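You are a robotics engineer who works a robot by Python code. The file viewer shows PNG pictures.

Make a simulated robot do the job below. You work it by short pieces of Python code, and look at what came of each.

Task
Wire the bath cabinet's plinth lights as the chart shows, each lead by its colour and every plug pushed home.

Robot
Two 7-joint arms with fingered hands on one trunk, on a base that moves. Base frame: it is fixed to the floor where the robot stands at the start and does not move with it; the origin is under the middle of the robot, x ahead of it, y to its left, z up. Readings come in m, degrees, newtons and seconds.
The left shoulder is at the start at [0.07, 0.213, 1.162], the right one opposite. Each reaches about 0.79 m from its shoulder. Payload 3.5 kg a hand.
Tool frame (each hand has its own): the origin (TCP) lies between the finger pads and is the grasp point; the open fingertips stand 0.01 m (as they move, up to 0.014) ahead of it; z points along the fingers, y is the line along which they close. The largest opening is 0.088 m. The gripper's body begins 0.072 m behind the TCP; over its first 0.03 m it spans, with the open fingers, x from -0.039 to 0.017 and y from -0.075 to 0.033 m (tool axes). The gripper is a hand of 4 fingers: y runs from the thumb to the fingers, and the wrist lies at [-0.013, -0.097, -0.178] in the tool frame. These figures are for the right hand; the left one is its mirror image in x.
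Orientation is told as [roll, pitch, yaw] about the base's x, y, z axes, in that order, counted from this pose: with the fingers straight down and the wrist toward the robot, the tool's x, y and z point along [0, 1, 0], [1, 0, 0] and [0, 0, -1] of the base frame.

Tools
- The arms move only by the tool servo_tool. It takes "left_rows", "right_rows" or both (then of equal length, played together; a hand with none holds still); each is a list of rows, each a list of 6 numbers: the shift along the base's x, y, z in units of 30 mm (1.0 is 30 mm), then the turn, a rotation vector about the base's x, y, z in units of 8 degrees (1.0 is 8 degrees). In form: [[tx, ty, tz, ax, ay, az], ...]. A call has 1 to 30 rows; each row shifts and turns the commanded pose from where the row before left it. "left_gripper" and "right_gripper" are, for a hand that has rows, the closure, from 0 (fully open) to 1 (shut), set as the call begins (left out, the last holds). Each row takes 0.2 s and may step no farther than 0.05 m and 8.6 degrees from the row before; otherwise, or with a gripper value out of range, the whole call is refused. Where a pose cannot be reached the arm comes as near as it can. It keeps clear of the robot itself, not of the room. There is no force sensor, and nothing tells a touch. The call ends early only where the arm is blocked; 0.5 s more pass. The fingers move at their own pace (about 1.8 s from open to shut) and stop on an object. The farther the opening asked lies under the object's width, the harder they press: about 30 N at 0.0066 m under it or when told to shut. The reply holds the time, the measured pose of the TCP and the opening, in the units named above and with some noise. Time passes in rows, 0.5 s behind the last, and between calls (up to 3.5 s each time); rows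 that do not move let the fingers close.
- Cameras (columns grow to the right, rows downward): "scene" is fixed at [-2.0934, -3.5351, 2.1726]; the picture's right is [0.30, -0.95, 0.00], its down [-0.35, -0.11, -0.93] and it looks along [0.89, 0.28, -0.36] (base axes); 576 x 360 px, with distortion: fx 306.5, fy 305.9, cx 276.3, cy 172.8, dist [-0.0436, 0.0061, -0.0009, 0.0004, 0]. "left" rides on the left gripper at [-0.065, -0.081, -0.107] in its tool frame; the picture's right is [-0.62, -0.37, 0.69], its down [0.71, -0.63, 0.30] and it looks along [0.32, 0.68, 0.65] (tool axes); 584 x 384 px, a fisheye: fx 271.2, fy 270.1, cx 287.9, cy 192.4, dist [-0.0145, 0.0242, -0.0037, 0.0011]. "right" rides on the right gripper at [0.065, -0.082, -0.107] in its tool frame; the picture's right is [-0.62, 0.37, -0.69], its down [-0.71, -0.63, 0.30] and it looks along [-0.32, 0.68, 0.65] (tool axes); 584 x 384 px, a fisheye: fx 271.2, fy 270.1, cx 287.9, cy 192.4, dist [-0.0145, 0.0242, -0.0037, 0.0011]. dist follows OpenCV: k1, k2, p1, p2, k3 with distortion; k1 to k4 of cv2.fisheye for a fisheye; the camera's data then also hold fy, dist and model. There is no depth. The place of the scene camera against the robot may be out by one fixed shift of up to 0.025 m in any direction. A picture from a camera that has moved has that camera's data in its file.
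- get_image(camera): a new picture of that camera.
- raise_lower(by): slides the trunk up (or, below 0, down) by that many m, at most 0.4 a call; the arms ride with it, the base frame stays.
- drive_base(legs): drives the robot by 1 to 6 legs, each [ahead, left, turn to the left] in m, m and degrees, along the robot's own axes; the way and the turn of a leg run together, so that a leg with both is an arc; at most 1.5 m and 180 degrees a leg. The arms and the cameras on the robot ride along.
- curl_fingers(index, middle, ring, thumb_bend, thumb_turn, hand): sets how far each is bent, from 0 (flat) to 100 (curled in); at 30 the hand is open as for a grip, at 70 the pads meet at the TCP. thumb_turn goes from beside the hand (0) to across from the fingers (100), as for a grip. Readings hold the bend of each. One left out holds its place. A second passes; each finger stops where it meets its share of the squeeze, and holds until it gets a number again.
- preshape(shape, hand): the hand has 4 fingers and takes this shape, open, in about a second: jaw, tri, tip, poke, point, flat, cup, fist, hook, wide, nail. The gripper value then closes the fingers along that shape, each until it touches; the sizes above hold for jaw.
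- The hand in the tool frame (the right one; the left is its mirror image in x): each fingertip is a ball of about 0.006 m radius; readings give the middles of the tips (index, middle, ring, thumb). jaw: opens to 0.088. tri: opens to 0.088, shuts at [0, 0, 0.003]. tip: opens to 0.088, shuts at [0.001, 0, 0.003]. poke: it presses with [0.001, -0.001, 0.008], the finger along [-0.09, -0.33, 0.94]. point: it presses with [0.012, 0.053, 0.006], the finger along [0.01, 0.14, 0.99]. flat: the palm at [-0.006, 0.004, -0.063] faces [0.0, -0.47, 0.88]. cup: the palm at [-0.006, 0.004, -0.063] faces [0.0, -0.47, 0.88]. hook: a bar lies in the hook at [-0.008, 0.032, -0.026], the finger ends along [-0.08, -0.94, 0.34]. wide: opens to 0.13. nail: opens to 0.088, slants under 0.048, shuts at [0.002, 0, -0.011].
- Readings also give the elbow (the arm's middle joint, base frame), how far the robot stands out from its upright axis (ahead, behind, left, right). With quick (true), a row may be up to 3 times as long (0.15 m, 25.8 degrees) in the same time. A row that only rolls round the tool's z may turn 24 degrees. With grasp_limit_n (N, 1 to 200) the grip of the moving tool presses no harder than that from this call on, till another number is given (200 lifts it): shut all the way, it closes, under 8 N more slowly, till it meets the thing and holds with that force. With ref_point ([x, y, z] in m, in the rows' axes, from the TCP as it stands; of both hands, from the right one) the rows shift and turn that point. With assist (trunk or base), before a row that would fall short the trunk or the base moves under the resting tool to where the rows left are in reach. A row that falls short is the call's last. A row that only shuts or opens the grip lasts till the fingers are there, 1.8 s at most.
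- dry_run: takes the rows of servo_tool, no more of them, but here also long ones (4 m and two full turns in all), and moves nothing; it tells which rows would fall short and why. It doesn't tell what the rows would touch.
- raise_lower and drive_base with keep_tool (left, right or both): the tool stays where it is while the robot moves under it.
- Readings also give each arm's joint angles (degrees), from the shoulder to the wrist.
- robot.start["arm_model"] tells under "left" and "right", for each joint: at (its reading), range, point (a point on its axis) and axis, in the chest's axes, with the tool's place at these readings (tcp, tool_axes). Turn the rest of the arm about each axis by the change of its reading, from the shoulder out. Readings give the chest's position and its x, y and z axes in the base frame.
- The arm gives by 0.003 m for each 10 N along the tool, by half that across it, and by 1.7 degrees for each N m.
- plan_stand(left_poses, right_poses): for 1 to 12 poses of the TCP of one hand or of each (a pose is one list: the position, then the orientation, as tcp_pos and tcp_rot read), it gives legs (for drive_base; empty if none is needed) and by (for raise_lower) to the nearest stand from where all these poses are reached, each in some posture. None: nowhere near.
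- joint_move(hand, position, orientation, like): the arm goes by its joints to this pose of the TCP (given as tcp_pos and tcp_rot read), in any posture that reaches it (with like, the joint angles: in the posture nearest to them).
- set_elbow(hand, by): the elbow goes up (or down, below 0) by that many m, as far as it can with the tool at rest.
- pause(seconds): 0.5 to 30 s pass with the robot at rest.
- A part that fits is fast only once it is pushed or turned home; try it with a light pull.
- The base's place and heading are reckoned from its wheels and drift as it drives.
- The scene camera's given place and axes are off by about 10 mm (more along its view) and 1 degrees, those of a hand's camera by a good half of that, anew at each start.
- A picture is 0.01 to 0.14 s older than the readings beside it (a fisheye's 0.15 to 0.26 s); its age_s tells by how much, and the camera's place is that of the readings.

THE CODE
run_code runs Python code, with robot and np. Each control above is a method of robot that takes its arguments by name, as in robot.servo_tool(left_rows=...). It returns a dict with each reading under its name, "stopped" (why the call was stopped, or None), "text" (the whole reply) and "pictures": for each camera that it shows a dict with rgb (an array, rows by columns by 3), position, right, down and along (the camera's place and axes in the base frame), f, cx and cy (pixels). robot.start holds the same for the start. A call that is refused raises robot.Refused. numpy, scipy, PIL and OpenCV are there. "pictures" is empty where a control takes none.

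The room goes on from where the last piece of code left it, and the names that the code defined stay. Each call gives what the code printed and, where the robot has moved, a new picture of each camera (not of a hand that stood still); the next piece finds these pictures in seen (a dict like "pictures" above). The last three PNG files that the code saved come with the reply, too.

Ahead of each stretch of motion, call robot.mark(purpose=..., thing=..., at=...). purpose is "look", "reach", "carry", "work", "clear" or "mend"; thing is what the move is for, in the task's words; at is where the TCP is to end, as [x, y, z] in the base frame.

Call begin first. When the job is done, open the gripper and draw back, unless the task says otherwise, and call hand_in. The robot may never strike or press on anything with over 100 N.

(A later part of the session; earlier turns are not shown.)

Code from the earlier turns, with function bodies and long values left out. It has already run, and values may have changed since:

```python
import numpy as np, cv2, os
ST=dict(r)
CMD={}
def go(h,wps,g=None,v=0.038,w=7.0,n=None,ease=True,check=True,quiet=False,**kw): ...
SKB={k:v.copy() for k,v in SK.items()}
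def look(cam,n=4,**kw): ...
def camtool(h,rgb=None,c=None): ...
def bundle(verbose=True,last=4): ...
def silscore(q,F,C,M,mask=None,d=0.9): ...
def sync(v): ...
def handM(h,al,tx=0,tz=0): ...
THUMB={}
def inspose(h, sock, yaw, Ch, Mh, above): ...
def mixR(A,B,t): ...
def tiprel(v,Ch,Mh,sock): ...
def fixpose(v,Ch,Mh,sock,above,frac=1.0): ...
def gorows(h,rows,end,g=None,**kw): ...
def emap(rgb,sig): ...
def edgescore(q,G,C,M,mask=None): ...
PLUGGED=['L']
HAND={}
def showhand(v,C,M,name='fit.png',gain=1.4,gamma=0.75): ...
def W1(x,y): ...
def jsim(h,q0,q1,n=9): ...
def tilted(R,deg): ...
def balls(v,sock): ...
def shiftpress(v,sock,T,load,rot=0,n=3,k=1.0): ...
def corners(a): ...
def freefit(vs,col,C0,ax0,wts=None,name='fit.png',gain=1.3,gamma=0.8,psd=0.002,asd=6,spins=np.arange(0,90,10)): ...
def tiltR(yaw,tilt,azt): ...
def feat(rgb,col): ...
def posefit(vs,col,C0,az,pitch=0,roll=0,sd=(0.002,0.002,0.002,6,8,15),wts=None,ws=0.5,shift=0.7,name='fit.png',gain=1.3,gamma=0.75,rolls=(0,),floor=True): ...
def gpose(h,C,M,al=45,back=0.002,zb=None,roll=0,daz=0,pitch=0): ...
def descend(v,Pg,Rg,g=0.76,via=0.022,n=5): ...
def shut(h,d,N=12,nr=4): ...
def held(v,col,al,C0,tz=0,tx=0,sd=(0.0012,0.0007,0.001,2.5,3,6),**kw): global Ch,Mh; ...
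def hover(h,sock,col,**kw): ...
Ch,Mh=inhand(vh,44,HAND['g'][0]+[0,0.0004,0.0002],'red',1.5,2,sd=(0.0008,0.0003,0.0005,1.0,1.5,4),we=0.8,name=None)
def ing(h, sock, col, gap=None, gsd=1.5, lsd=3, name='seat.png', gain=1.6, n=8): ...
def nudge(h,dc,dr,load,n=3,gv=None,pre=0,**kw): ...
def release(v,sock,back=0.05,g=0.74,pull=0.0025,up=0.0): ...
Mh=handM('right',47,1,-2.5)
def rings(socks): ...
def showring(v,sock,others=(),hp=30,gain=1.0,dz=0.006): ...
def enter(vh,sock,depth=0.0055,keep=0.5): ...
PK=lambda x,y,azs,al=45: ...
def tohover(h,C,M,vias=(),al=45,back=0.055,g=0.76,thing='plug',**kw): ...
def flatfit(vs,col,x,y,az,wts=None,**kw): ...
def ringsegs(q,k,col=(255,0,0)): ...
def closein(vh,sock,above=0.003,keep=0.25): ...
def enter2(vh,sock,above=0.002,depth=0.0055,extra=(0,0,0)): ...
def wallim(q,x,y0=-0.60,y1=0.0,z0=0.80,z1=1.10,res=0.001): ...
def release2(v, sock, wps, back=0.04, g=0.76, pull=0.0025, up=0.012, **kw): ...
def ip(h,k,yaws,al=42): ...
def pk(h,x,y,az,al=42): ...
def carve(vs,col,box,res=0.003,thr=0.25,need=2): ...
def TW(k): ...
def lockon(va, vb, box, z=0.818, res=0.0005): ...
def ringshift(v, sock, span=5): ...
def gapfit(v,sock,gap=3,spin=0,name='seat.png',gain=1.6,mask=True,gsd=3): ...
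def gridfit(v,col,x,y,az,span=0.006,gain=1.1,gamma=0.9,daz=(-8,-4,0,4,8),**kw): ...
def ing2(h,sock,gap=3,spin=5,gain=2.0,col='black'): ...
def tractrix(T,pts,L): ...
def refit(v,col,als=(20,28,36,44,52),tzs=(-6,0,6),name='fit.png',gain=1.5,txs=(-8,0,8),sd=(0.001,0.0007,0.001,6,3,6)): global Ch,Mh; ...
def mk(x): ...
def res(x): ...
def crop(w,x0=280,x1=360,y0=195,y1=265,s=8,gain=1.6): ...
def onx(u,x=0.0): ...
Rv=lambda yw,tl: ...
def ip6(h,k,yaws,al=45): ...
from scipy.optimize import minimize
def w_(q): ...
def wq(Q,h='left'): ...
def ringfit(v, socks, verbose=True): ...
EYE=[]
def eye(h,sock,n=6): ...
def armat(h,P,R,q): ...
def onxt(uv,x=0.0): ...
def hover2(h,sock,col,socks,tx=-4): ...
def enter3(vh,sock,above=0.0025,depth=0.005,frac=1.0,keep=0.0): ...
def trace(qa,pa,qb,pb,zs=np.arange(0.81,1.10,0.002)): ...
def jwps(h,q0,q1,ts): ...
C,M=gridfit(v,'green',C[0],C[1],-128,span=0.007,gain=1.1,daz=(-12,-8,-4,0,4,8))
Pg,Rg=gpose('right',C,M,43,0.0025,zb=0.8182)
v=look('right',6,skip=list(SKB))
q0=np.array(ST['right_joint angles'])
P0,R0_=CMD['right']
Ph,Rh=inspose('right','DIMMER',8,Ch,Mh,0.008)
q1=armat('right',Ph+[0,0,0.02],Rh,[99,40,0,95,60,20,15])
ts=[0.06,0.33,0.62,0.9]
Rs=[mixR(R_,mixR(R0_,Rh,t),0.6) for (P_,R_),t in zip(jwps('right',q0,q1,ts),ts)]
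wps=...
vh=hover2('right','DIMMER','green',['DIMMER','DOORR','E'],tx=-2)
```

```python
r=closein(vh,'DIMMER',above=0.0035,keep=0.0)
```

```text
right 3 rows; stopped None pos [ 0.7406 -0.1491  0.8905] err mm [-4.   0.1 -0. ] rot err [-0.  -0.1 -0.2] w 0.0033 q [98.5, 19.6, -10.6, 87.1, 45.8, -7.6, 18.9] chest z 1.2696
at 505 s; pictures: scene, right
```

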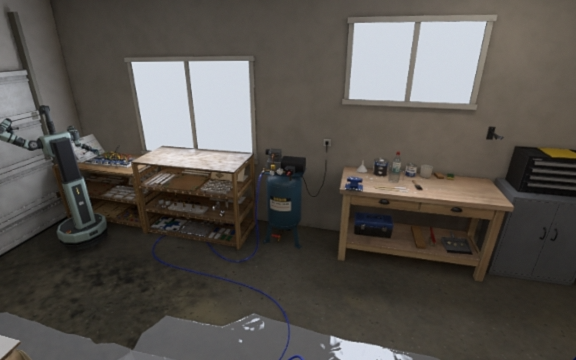

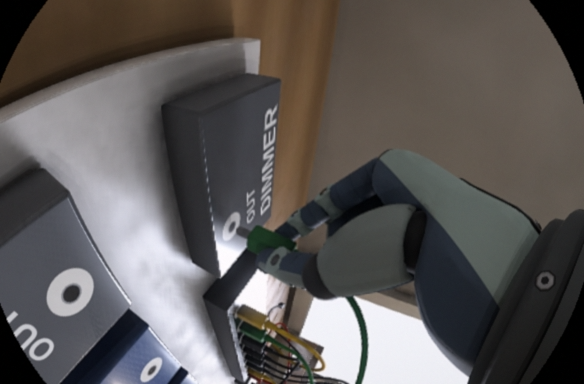

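```python
vh=hover2('right','DIMMER','green',['DIMMER','DOORR','E'],tx=-2)
```

```text
right 2 ['DOORR', 'E']
('left', [-4.1, 3.7, 0.6], [-0.22, -0.25, 0.22]) ('right', [1.1, -0.2, 3.5], [0.64, -0.57, -0.21]) sd [[0.2, 0.2, 0.3], [0.2, 0.2, 0.2]]
stand 12 [ -3.66 -23.62  -3.03] z 0.8581
  right 12 2 rms 0.1 max 0.2 [ 2.  -1.2 -1.4] [ 0.09 -0.01  0.08]
ringfit [ 1.8 -0.3  0.1] [ 0.3  -0.14 -0.  ] camera at [ 0.6524 -0.0412  0.9249]
in hand: d(mm) [0.1 0.1 0.2] alpha,tz,tx [43.1  3.8 -2.4] tip [0.0191 0.0012 0.0219]
pinch on the plug: along -4.1, side 0.6, up 1.1 mm
tip - socket (mm) [-0.5 -0.8  3.7] axis [-0.008  0.021 -1.   ]
uhz: index [ 9.5 -0.3 28.2] thumb [-8.4 -0.7 30.3] mid [ 0.6 -0.5 29.2] | tool [1.4 9.6 4. ] [ 0.5 -8.4  3.8] | hand-cmd xyz [-0.7 -0.9  0.3]
at 505 s; pictures: fit.png, t.png
```

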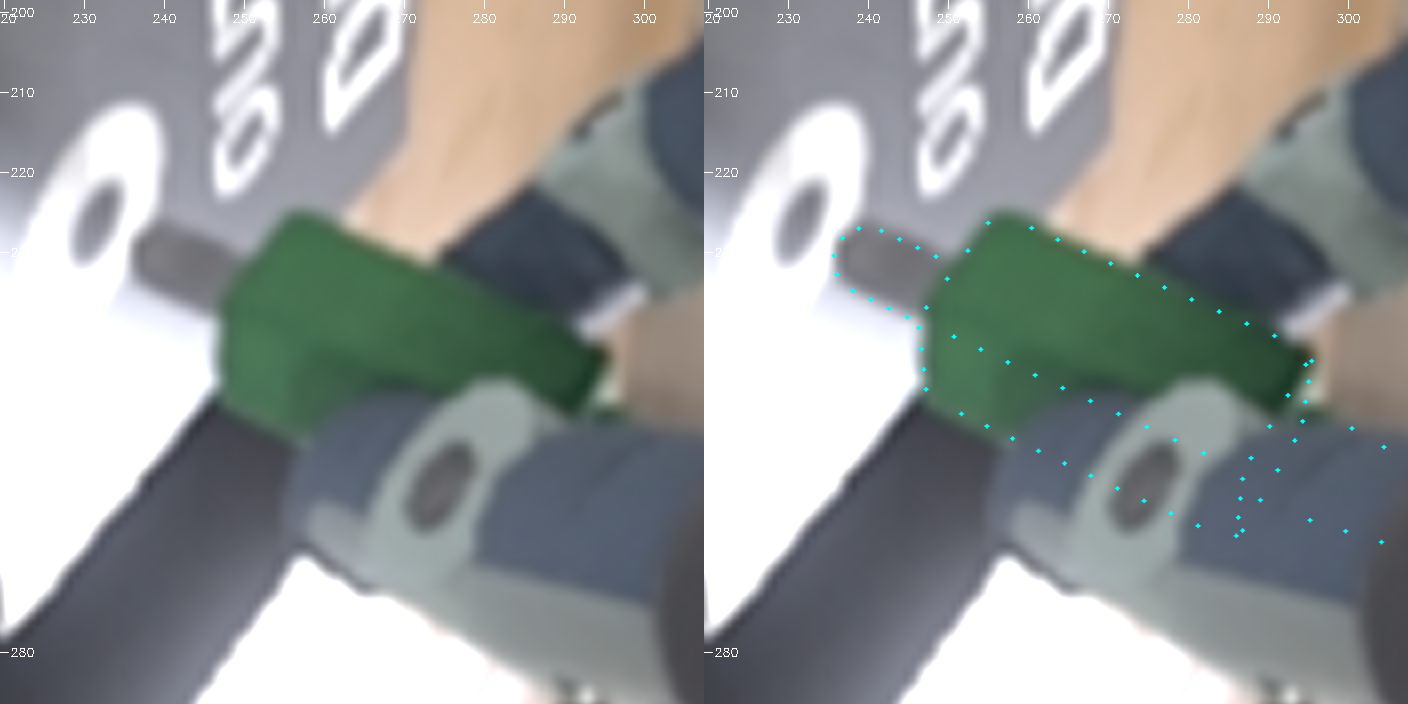

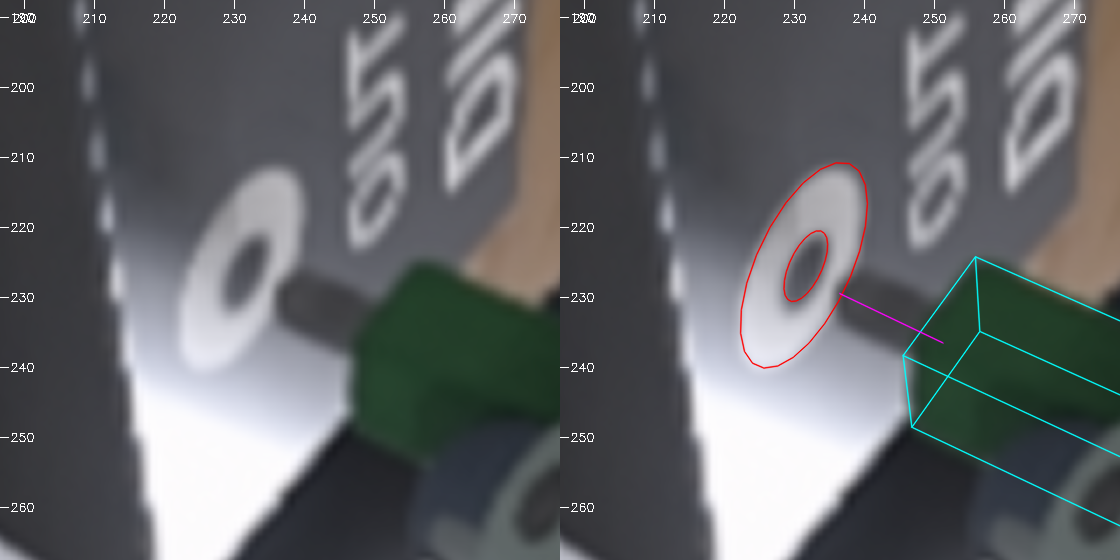

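```python
r=enter3(vh,'DIMMER',above=0.002,frac=0.5,keep=0.3)
```

```text
right 5 rows; stopped None pos [ 0.7417 -0.1468  0.8843] err [-2.8  1.9  2.2] w 0.0042 q [96.6, 19.0, -10.3, 85.1, 46.3, -8.5, 19.0] chest z 1.2711
at 506 s; pictures: scene, right
```

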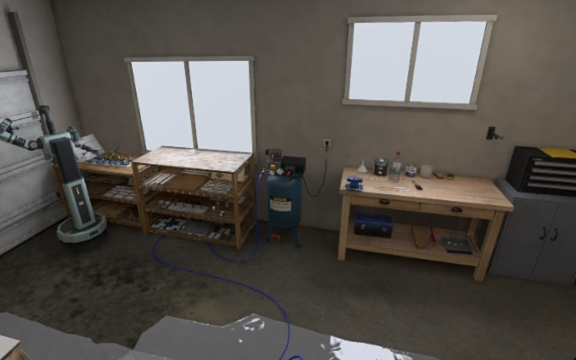

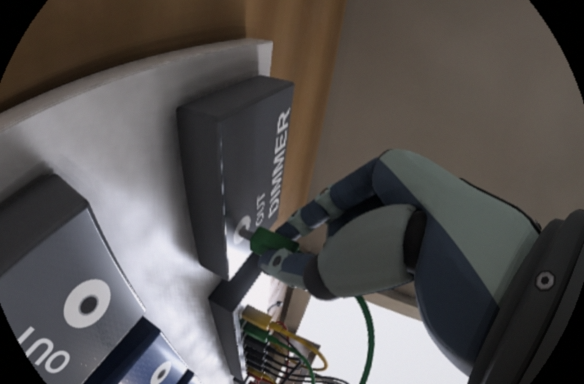

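```python
EYE[:]=['DIMMER','DOORR','E']; v=ing('right','DIMMER','green'); showring(v,'DIMMER',hp=40,dz=0.004)
```

```text
right 1 ['DOORR']
ringfit [-0.2  0.7  0.3] [ 0.12 -0.05  0.02] camera at [ 0.6497 -0.0393  0.9152]
uhz: index [ 6.9  2.  19.8] thumb [-11.3   1.7  23. ] mid [-2.2  1.8 21.4] | tool [1.4 9.6 4. ] [-0.1 -8.8  2.9] | hand-cmd xyz [-3.1  0.3  0.2]
tip - socket (mm) [-3.5  0.8 -4.8] axis [-0.009  0.009 -1.   ]
GAP 8.8 lean across (toward index) -3.7 along ray 6.6 spin 12 | hand offset across/along mm -2.1 -2.8
at 507 s; pictures: seat.png, t.png
```

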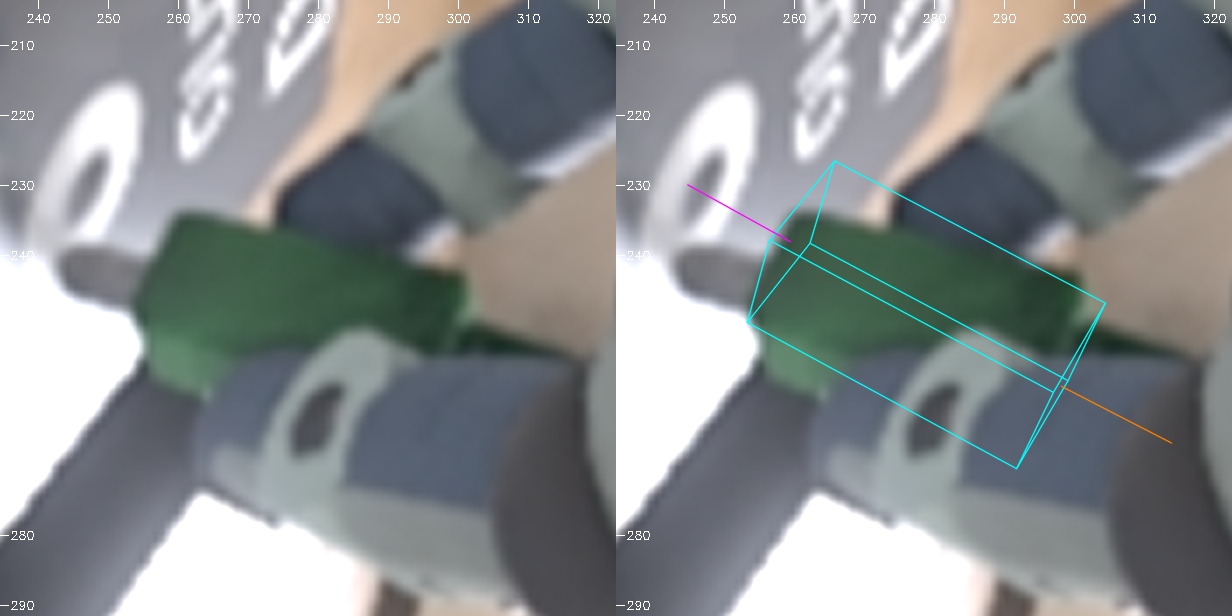

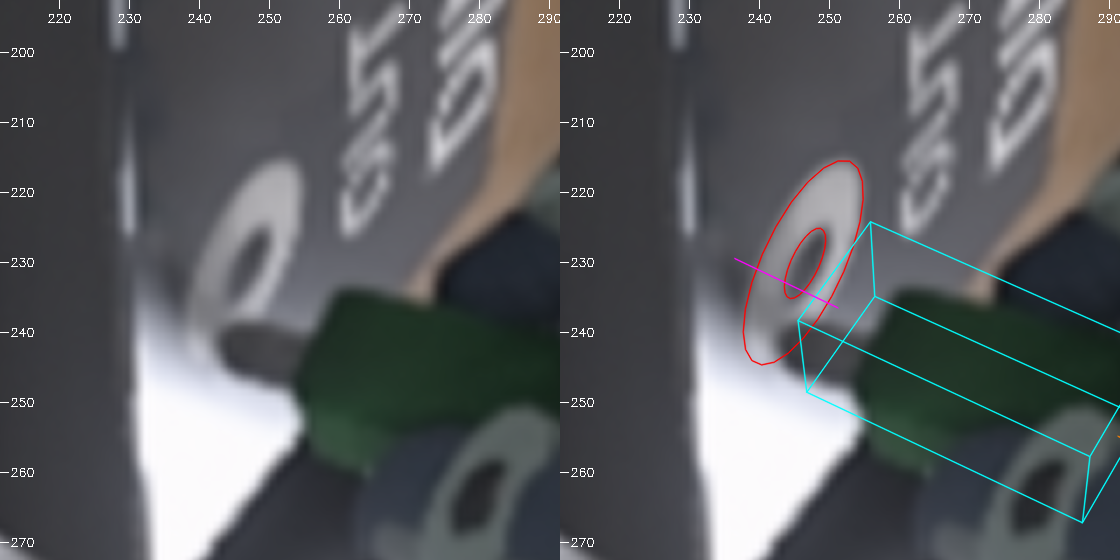

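```python
refit(v,'green',als=(20,26,32,38),tzs=(-3,3),gain=1.6); tiprel(v,Ch,Mh,'DIMMER'); print(HAND['ang'])
P0,R0_=CMD['right']; robot.mark(purpose='mend',thing='green plug, pin missed DIMMER OUT',at=list(map(float,P0+[0.002,0.001,0.008])))
r=go('right',[(P0+[0.002,0.001,0.008],R0_)],n=2,ease=False)
```

```text
cost -109.5 alpha 58.3 tz 1.1 tx -9.5 [-1.9  1.   4.5]
cost -74.9 alpha 22.5 tz -1.5 tx 2.7 [ 1.8 -0.3  0.9]
cost -74.4 alpha 22.8 tz -1.9 tx -2.4 [1.8 0.1 1.7]
cost -68.4 alpha 24.0 tz -2.5 tx -4.9 [ 0.2 -0.1  0.2]
cost -68.3 alpha 23.9 tz -2.5 tx -4.1 [0.2 0.  0.4]
tip - socket (mm) [-1.2 -9.7 -0.7] axis [-0.02  -0.258 -0.966]
[58.3229  1.0522 -9.454 ]
right 2 rows; stopped None pos [ 0.7426 -0.1471  0.8899] err mm [-3.9  0.6 -0.2] rot err [ 0.   0.5 -0. ] w 0.0008 q [97.9, 19.2, -10.7, 85.8, 46.1, -8.7, 18.5] chest z 1.2703
at 508 s; pictures: scene, right, fit.png
```

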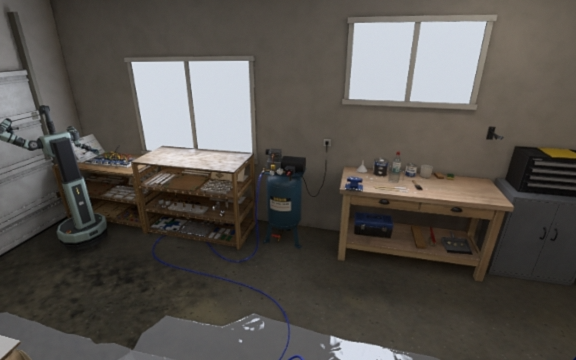

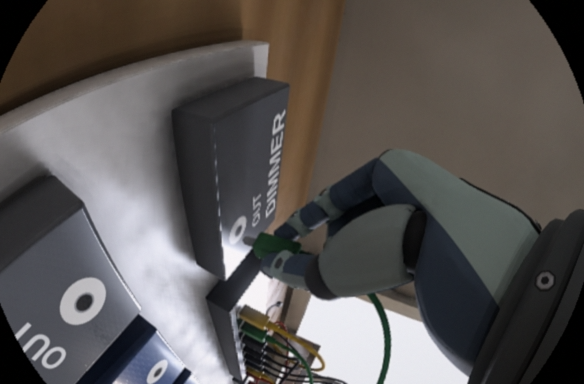

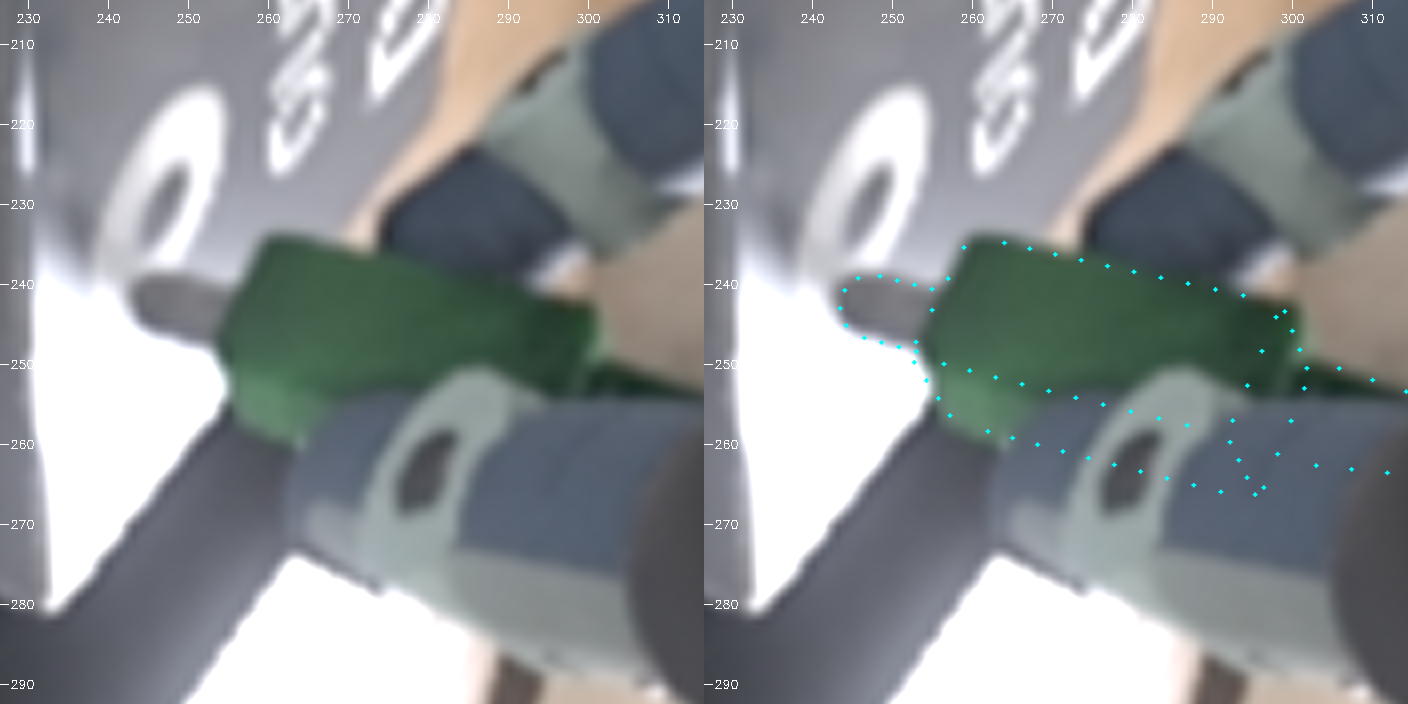

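```python
vh=look('right',8,skip=PLUGGED); bundle(last=1); ringfit(vh,EYE); refit(vh,'green',als=(20,26,32,38),tzs=(-3,3),gain=1.6); tiprel(vh,Ch,Mh,'DIMMER'); balls(vh,'DIMMER'); showring(vh,'DIMMER',hp=40,dz=0.004)
```

```text
right 1 ['DOORR']
('left', [-4.1, 3.7, 0.7], [-0.21, -0.25, 0.22]) ('right', [1.1, -0.2, 3.5], [0.64, -0.56, -0.21]) sd [[0.2, 0.2, 0.3], [0.2, 0.2, 0.2]]
stand 12 [ -3.11 -24.06  -2.99] z 0.8581
  right 12 1 rms 0.01 max 0.01 [-0.1  0.9 -1.2] [ 0.03  0.   -0.  ]
ringfit [-0.2 -0.  -1.7] [ 0.14 -0.02  0.08] camera at [ 0.652  -0.0379  0.9225]
cost -122.9 alpha 51.4 tz -0.1 tx -9.5 [-0.4  0.3  0.1]
cost -122.9 alpha 51.4 tz -0.1 tx -9.5 [-0.5  0.2  0. ]
cost -122.9 alpha 51.5 tz -0.0 tx -9.7 [-0.5  0.2 -0. ]
cost -122.9 alpha 51.4 tz -0.1 tx -9.3 [-0.4  0.3  0.2]
cost -122.9 alpha 51.5 tz -0.1 tx -9.2 [-0.4  0.3  0.1]
tip - socket (mm) [ 0.5 -5.3  5.6] axis [-0.057 -0.142 -0.988]
uhz: index [ 9.4  3.2 26.9] thumb [-9.6  1.2 32. ] mid [-0.1  2.2 29.5] | tool [1.4 9.6 4. ] [-2.7 -9.7  2.9] | hand-cmd xyz [-2.8  0.7 -0.6]
at 508 s; pictures: fit.png, t.png
```

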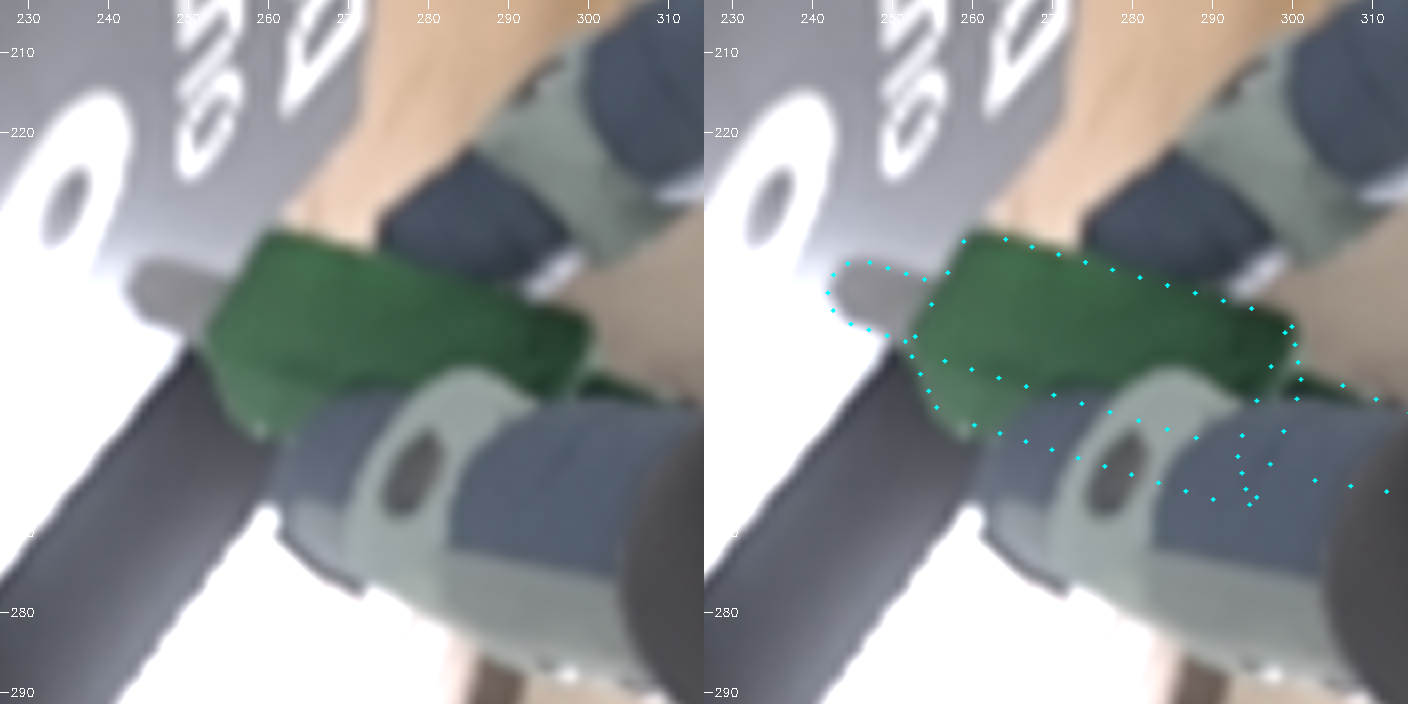

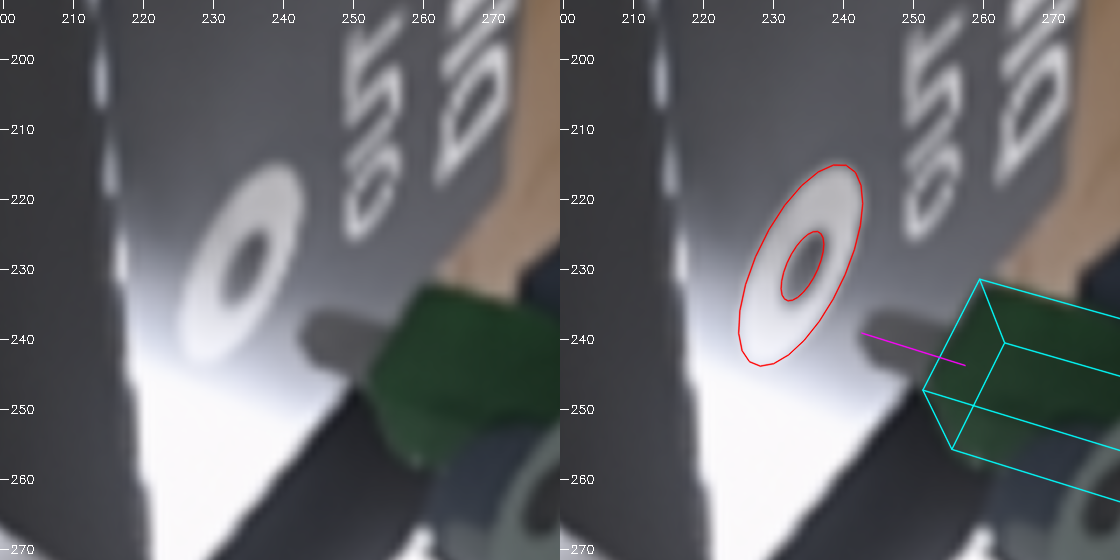

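```python
def refit2(v,col,als=(45,55,65),tzs=(-5,3,10),txs=(-8,4),tzsd=8,gain=1.6,name='fit.png'):
    global Ch,Mh
    h=v['cam']; qt=camtool(h,v['rgb']); G=emap(qt['rgb'],0.7); m=THUMB[h]; F=feat(v['rgb'],col) if col!='black' else None
    ft=np.array(v['st'][h+'_fingertips']); tc=(ft[0]+ft[3])/2; sd=np.array((0.003,0.0008,0.0015,8,5,6)); out=[]
    for al in als:
      for tz in tzs:
       for tx in txs:
        def mk(x):
            y=x*sd; M=handM(h,al+y[3],tx+y[5],tz+y[4]); return tc+M@(np.array([0.003,0,0])+y[:3]),M
        def cost(x):
            C,M=mk(x); y=x*sd
            return -150*(edgescore(qt,G,C,M,m)+(0.25*silscore(qt,F,C,M,m,d=1.2) if F is not None else 0))+0.5*(x[:3]@x[:3]+((tx+y[5])/6)**2+((tz+y[4])/tzsd)**2)
        s=minimize(cost,np.zeros(6),method='Nelder-Mead',options=dict(initial_simplex=np.vstack([np.zeros(6),0.7*np.eye(6)]),xatol=0.03,fatol=1e-2,maxfev=800))
        y=s.x*sd; out.append((s.fun,al+y[3],tz+y[4],tx+y[5],y[:3]*1000,mk(s.x)))
    out.sort(key=lambda t:t[0])
    for o in out[:4]: print('cost %.1f alpha %.1f tz %.1f tx %.1f'%o[:4],np.round(o[4],1))
    Ch,Mh=out[0][5]; HAND['ang']=np.array(out[0][1:4]); HAND['g']=(Ch.copy(),HAND['ang'].copy()); showhand(v,Ch,Mh,name,gain)
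refit2(vh,'green'); tiprel(vh,Ch,Mh,'DIMMER')
```

```text
cost -151.1 alpha 53.3 tz 1.3 tx -10.7 [-1.6 -0.1  2.6]
cost -151.1 alpha 53.2 tz 1.2 tx -10.6 [-1.6 -0.1  2.7]
cost -151.1 alpha 53.4 tz 1.4 tx -11.0 [-1.6 -0.1  2.6]
cost -151.1 alpha 52.8 tz 1.0 tx -10.9 [-1.7 -0.1  2.6]
tip - socket (mm) [-0.3 -4.4  6.3] axis [-0.028 -0.171 -0.985]
at 508 s; pictures: fit.png
```

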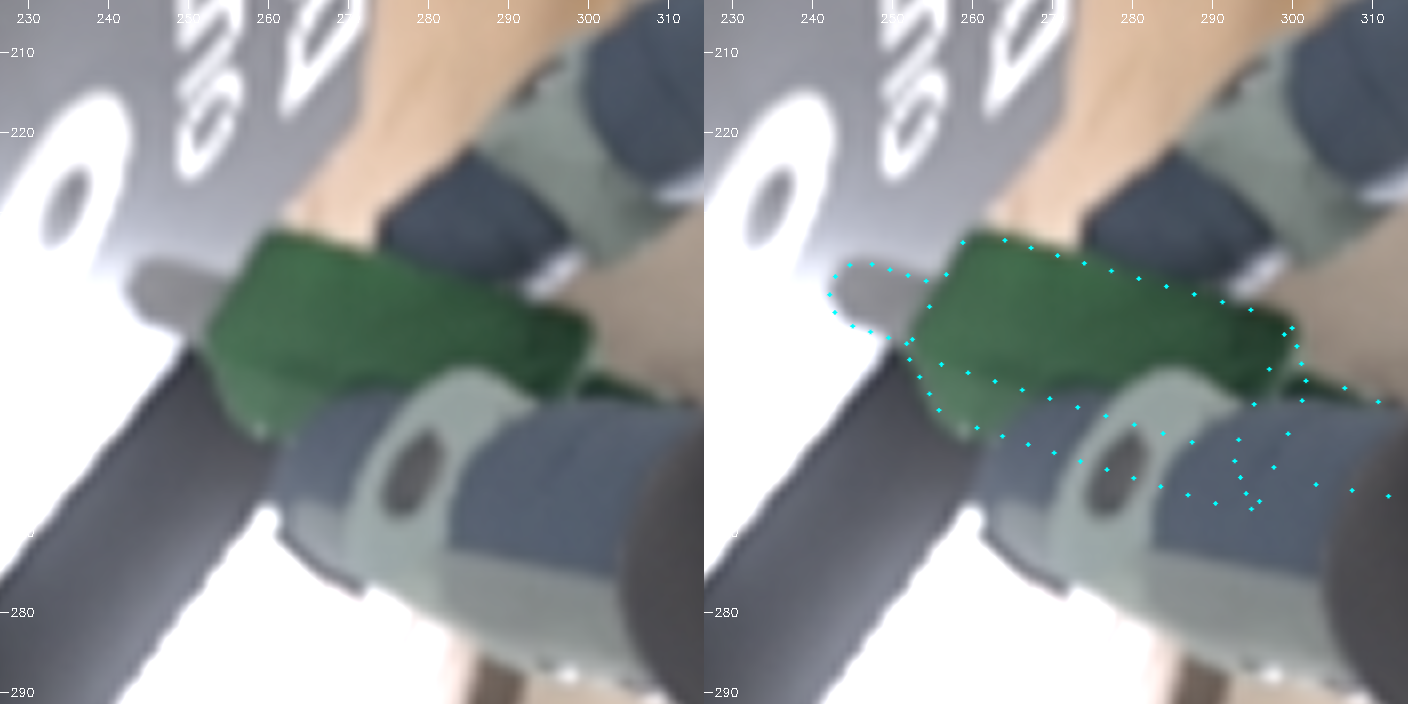

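```python
robot.mark(purpose='carry',thing='green plug to DIMMER OUT',at=list(map(float,fixpose(vh,Ch,Mh,'DIMMER',0.0025)[0])))
r=closein(vh,'DIMMER',above=0.003,keep=0.5)
```

```text
right 3 rows; stopped None pos [ 0.7444 -0.1456  0.8881] err mm [-0.3  1.8  0.7] rot err [-0.   0.3 -0. ] w 0.0009 q [102.8, 23.5, -10.5, 93.0, 42.6, 2.0, 24.4] chest z 1.2704
at 509 s; pictures: scene, right
```

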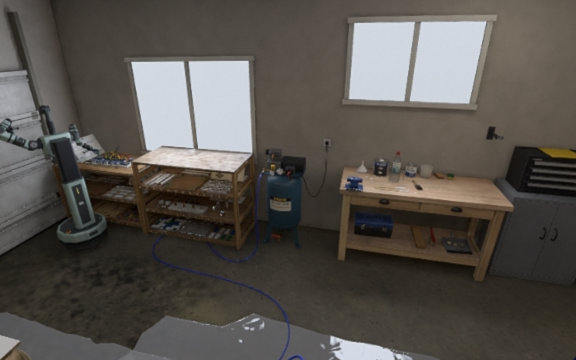

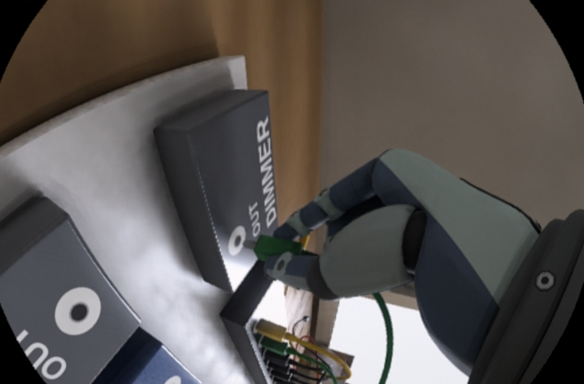

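```python
vh=hover2('right','DIMMER','green',['DIMMER','DOORR','E'],tx=-10)
```

```text
right 1 ['DOORR']
('left', [-4.1, 3.7, 0.6], [-0.22, -0.25, 0.21]) ('right', [1.1, -0.2, 3.4], [0.64, -0.56, -0.22]) sd [[0.2, 0.2, 0.3], [0.2, 0.2, 0.2]]
stand 12 [ -3.33 -23.89  -2.99] z 0.8581
  right 12 1 rms 0.0 max 0.0 [ 0.5  0.1 -0.1] [ 0.   -0.01  0.01]
ringfit [ 0.7 -0.5 -0.6] [-0.02  0.1  -0.13] camera at [ 0.6532 -0.0444  0.9362]
in hand: d(mm) [-0.9 -0.1  0.6] alpha,tz,tx [ 54.5  -1.9 -11. ] tip [ 0.0102 -0.0005  0.0241]
pinch on the plug: along -0.3, side 0.6, up 4.3 mm
tip - socket (mm) [ 1.1 -1.2  3.8] axis [-0.057 -0.03  -0.998]
uhz: index [11.6  3.6 24.8] thumb [-6.8 -1.3 30.4] mid [ 2.4  1.2 27.6] | tool [1.4 9.6 4. ] [-5.5 -8.9  2.9] | hand-cmd xyz [ 0.8  0.6 -0.1]
at 509 s; pictures: fit.png, t.png
```

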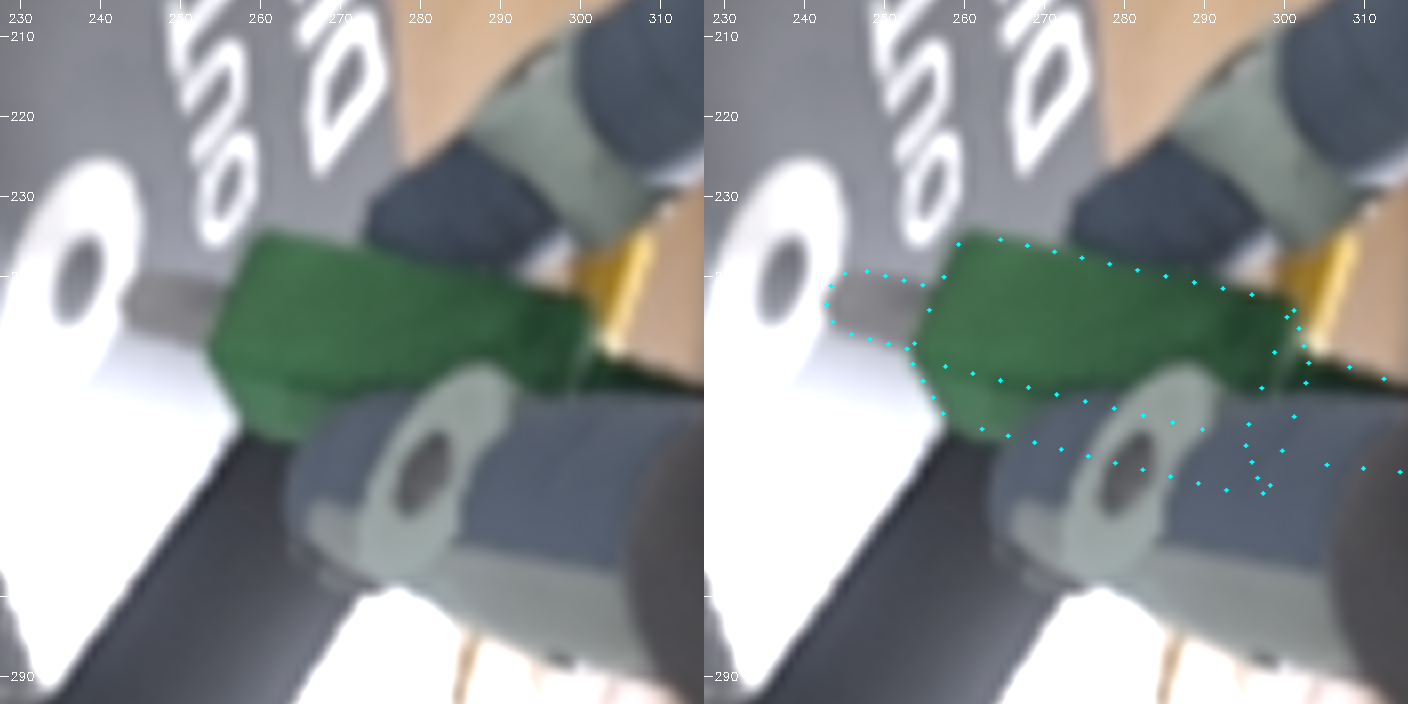

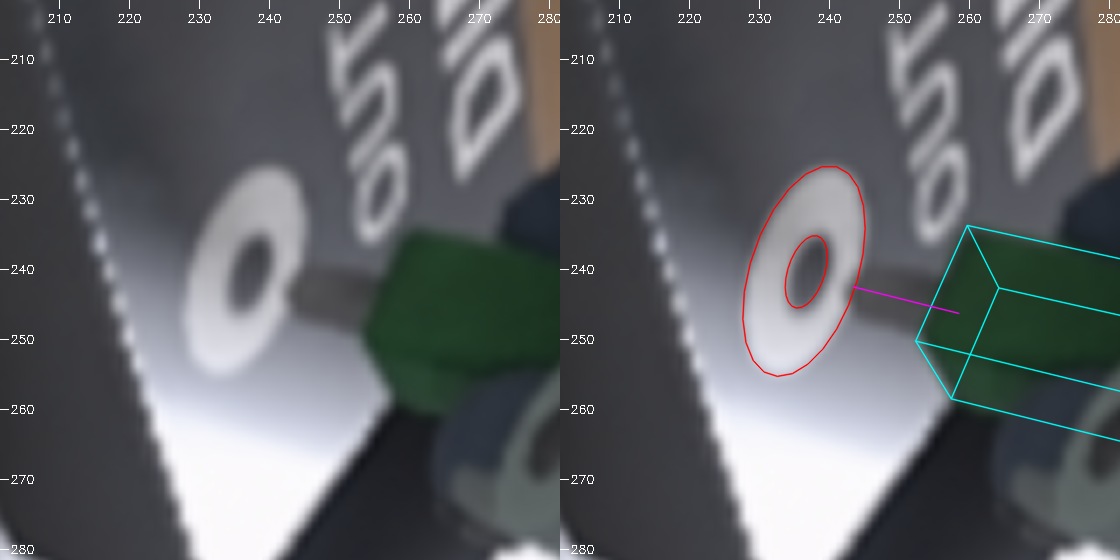

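```python
P0,R0_=CMD['right']; robot.mark(purpose='work',thing='push plug home in socket DIMMER OUT',at=list(map(float,P0-[0,0,0.013])))
r=go('right',[(P0+[0.0003,0.0008,-0.003],R0_)],n=1,ease=False)
```

```text
right 1 rows; stopped None pos [ 0.7447 -0.1459  0.8849] err mm [-0.3  0.7  0.5] rot err [-0.   0.3 -0. ] w 0.0008 q [102.1, 23.4, -10.3, 92.3, 42.6, 1.8, 24.5] chest z 1.2703
at 510 s; pictures: scene
```

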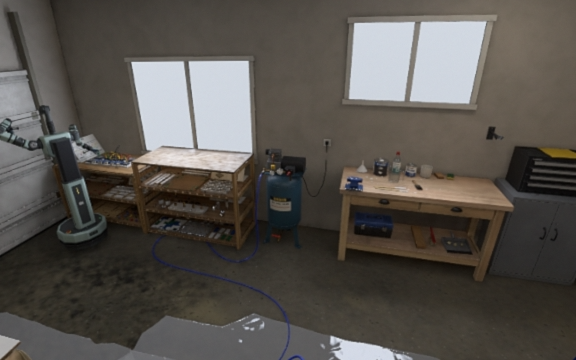

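```python
vh=hover2('right','DIMMER','green',['DIMMER','DOORR','E'],tx=-11)
```

```text
right 1 ['DOORR']
('left', [-4.1, 3.7, 0.7], [-0.22, -0.25, 0.22]) ('right', [1.1, -0.2, 3.5], [0.64, -0.56, -0.21]) sd [[0.2, 0.2, 0.3], [0.2, 0.2, 0.2]]
stand 12 [ -3.08 -24.04  -2.99] z 0.8581
  right 12 1 rms 0.01 max 0.01 [-0.2  0.7 -0.6] [ 0.02  0.   -0.  ]
ringfit [-0.2  0.9 -0.2] [0.04 0.06 0.03] camera at [ 0.6533 -0.0435  0.9335]
in hand: d(mm) [-0.1  0.1  0.2] alpha,tz,tx [ 55.8  -3.2 -12.4] tip [ 0.0095 -0.0009  0.0244]
pinch on the plug: along -0.3, side 0.6, up 4.6 mm
tip - socket (mm) [ 0.9 -0.8  1.4] axis [-0.076 -0.054 -0.996]
uhz: index [11.8  4.8 22.3] thumb [-6.5 -0.1 27.8] mid [ 2.7  2.3 25. ] | tool [1.4 9.6 4. ] [-5.5 -8.9  2.9] | hand-cmd xyz [0.9 0.8 0.3]
at 510 s; pictures: fit.png, t.png
```

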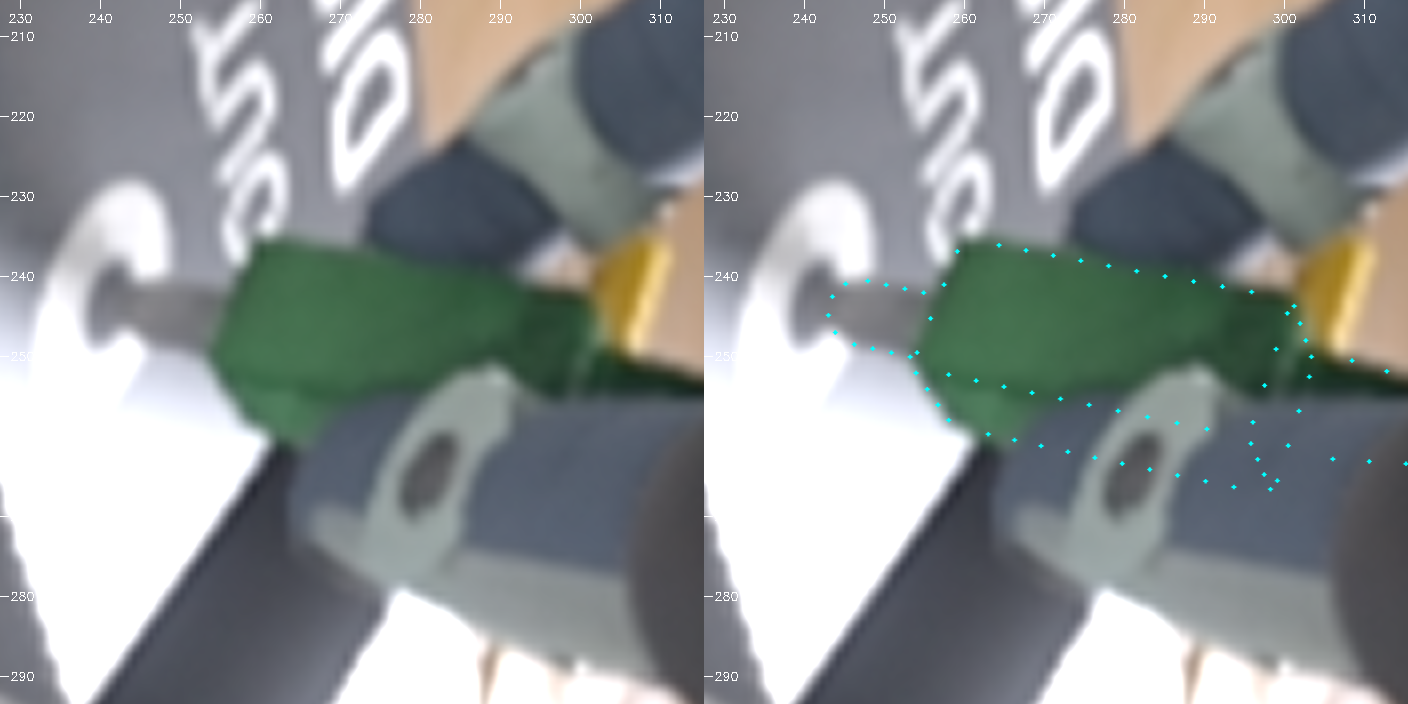

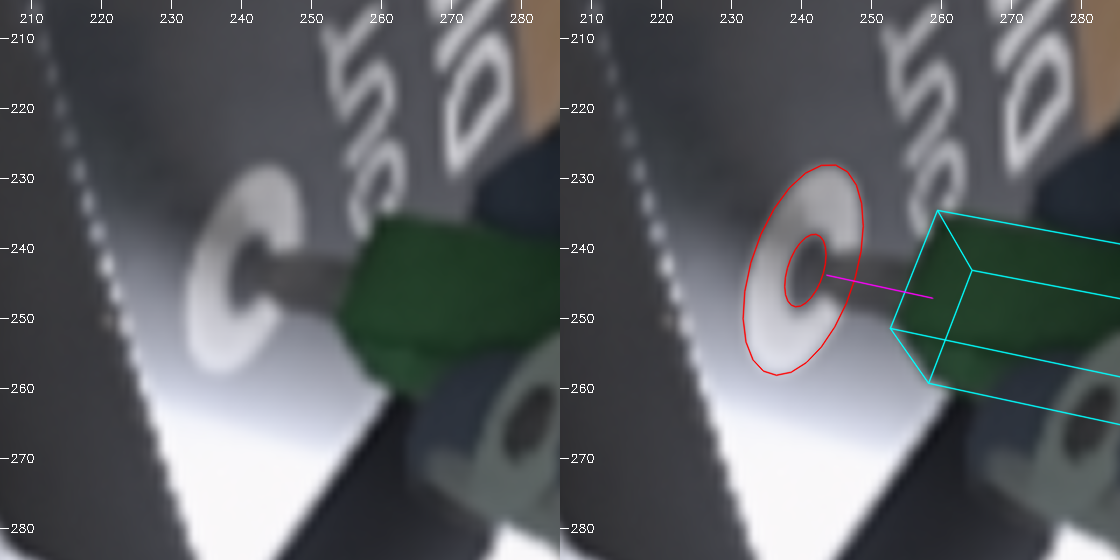

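```python
P0,R0_=CMD['right']; d1=np.array([-0.0007,0.0006,-0.0015]); d2=np.array([-0.0003,-0.0002,-0.0042])
r=gorows('right',[list(map(float,d1/0.03))+[0,0,0],list(map(float,d2/0.06))+[0,0,0],list(map(float,d2/0.06))+[0,0,0]],(P0+d1+d2,R0_))
```

```text
right 3 rows; stopped None pos [ 0.7434 -0.1475  0.8806] err [-0.6 -1.3  1.9] w 0.0008 q [101.3, 23.4, -10.0, 91.8, 42.5, 1.9, 24.8] chest z 1.2704
at 511 s; pictures: scene, right
```

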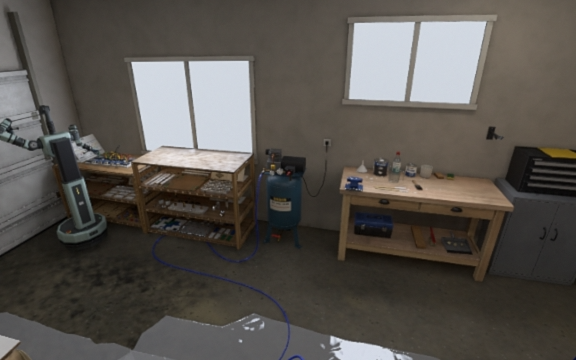

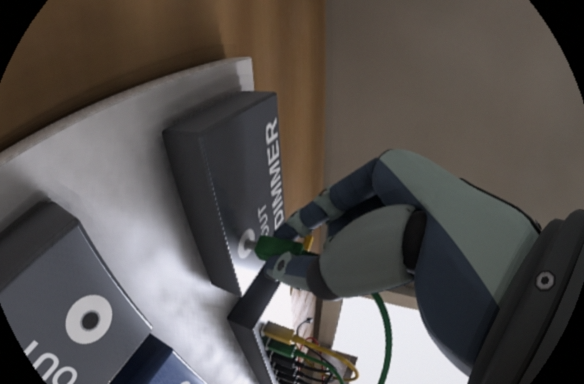

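```python
v=ing('right','DIMMER','green'); showring(v,'DIMMER',hp=40,dz=0.004)
```

```text
right 1 ['DOORR']
ringfit [ 0.7 -0.3  0.3] [ 0.02  0.08 -0.04] camera at [ 0.6521 -0.0438  0.9301]
uhz: index [ 9.6  2.9 19.9] thumb [-7.9  1.2 23.4] mid [ 0.9  2.1 21.6] | tool [-0.4  8.3  4.1] [-3.6 -9.3  2.7] | hand-cmd xyz [0.7 0.2 2.5]
tip - socket (mm) [ 0.1 -1.2 -2.1] axis [-0.074 -0.053 -0.996]
GAP 8.2 lean across (toward index) 3.6 along ray 3.0 spin -4 | hand offset across/along mm -0.7 1.0
at 511 s; pictures: seat.png, t.png
```

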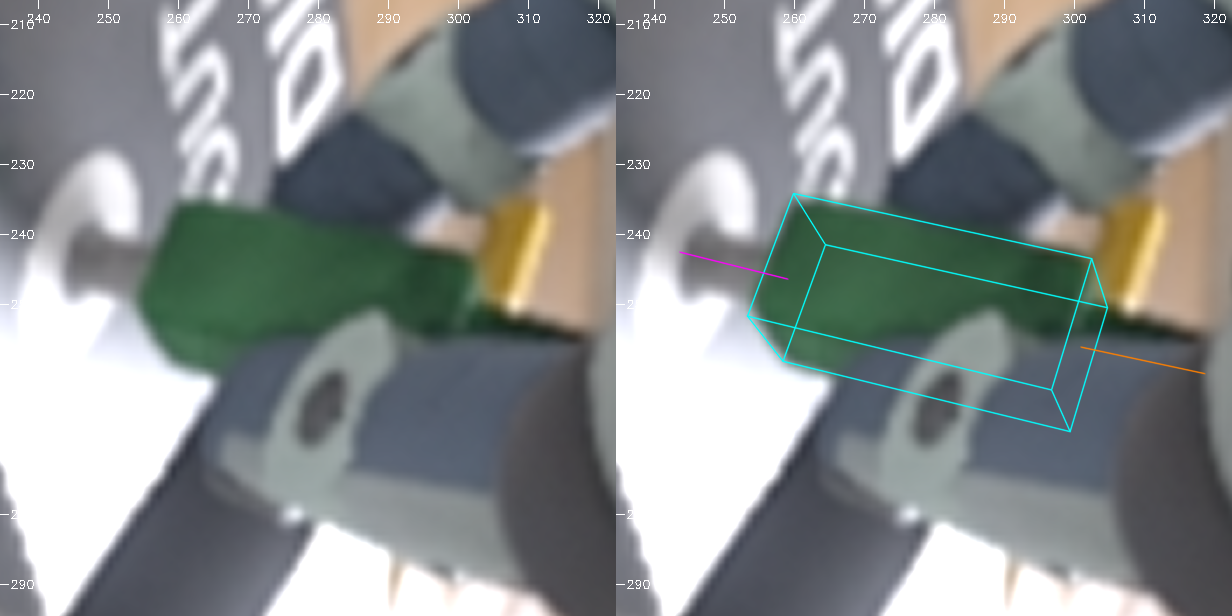

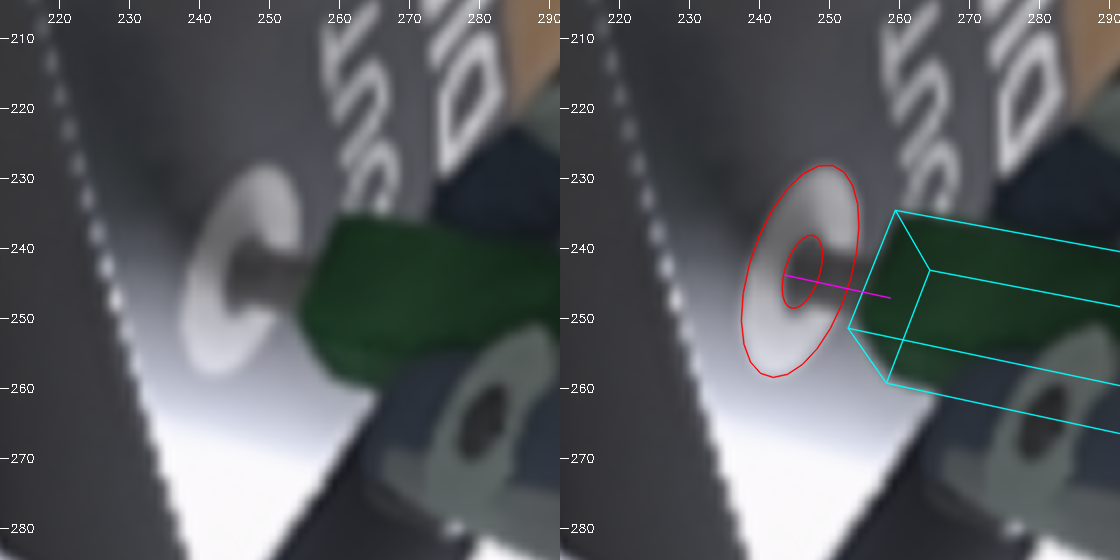

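```python
r=nudge('right',-1.6,0.0,5.0,n=3,pre=2,g=1.0,grasp_limit_n=24)
```

```text
right 5 rows; stopped None pos [ 0.7429 -0.1459  0.8778] err [2.3 1.4 4.1] w 0.0011 q [100.6, 23.2, -9.7, 91.7, 42.8, 2.6, 25.6] chest z 1.2705
at 512 s; pictures: scene, right
```

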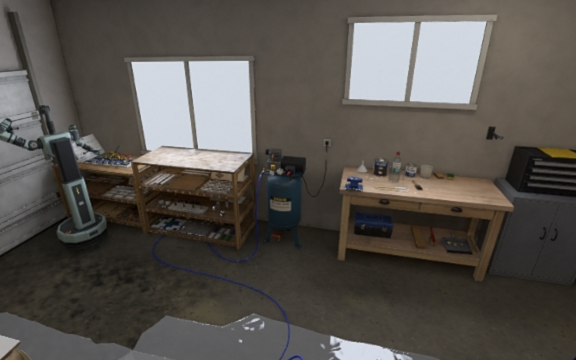

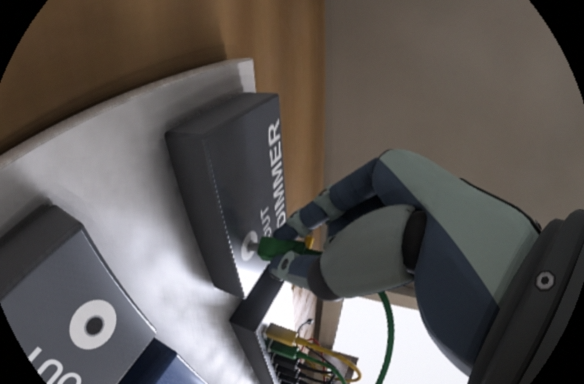

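```python
v=ing('right','DIMMER','green',gap=5,gsd=3)
```

```text
right 1 ['DOORR']
ringfit [0.1 0.8 0.9] [ 0.03  0.13 -0.04] camera at [ 0.6518 -0.0438  0.9275]
uhz: index [ 9.8  4.9 16.6] thumb [-5.1 -0.6 23.6] mid [ 2.4  2.1 20.1] | tool [1.5 8.2 4.1] [-6.9 -6.8  2. ] | hand-cmd xyz [4.5 1.7 5.3]
tip - socket (mm) [ 0.5 -0.7 -4.3] axis [-0.067 -0.051 -0.997]
GAP 7.5 lean across (toward index) 6.8 along ray 3.7 spin -11 | hand offset across/along mm -0.1 0.9
at 512 s; pictures: seat.png
```

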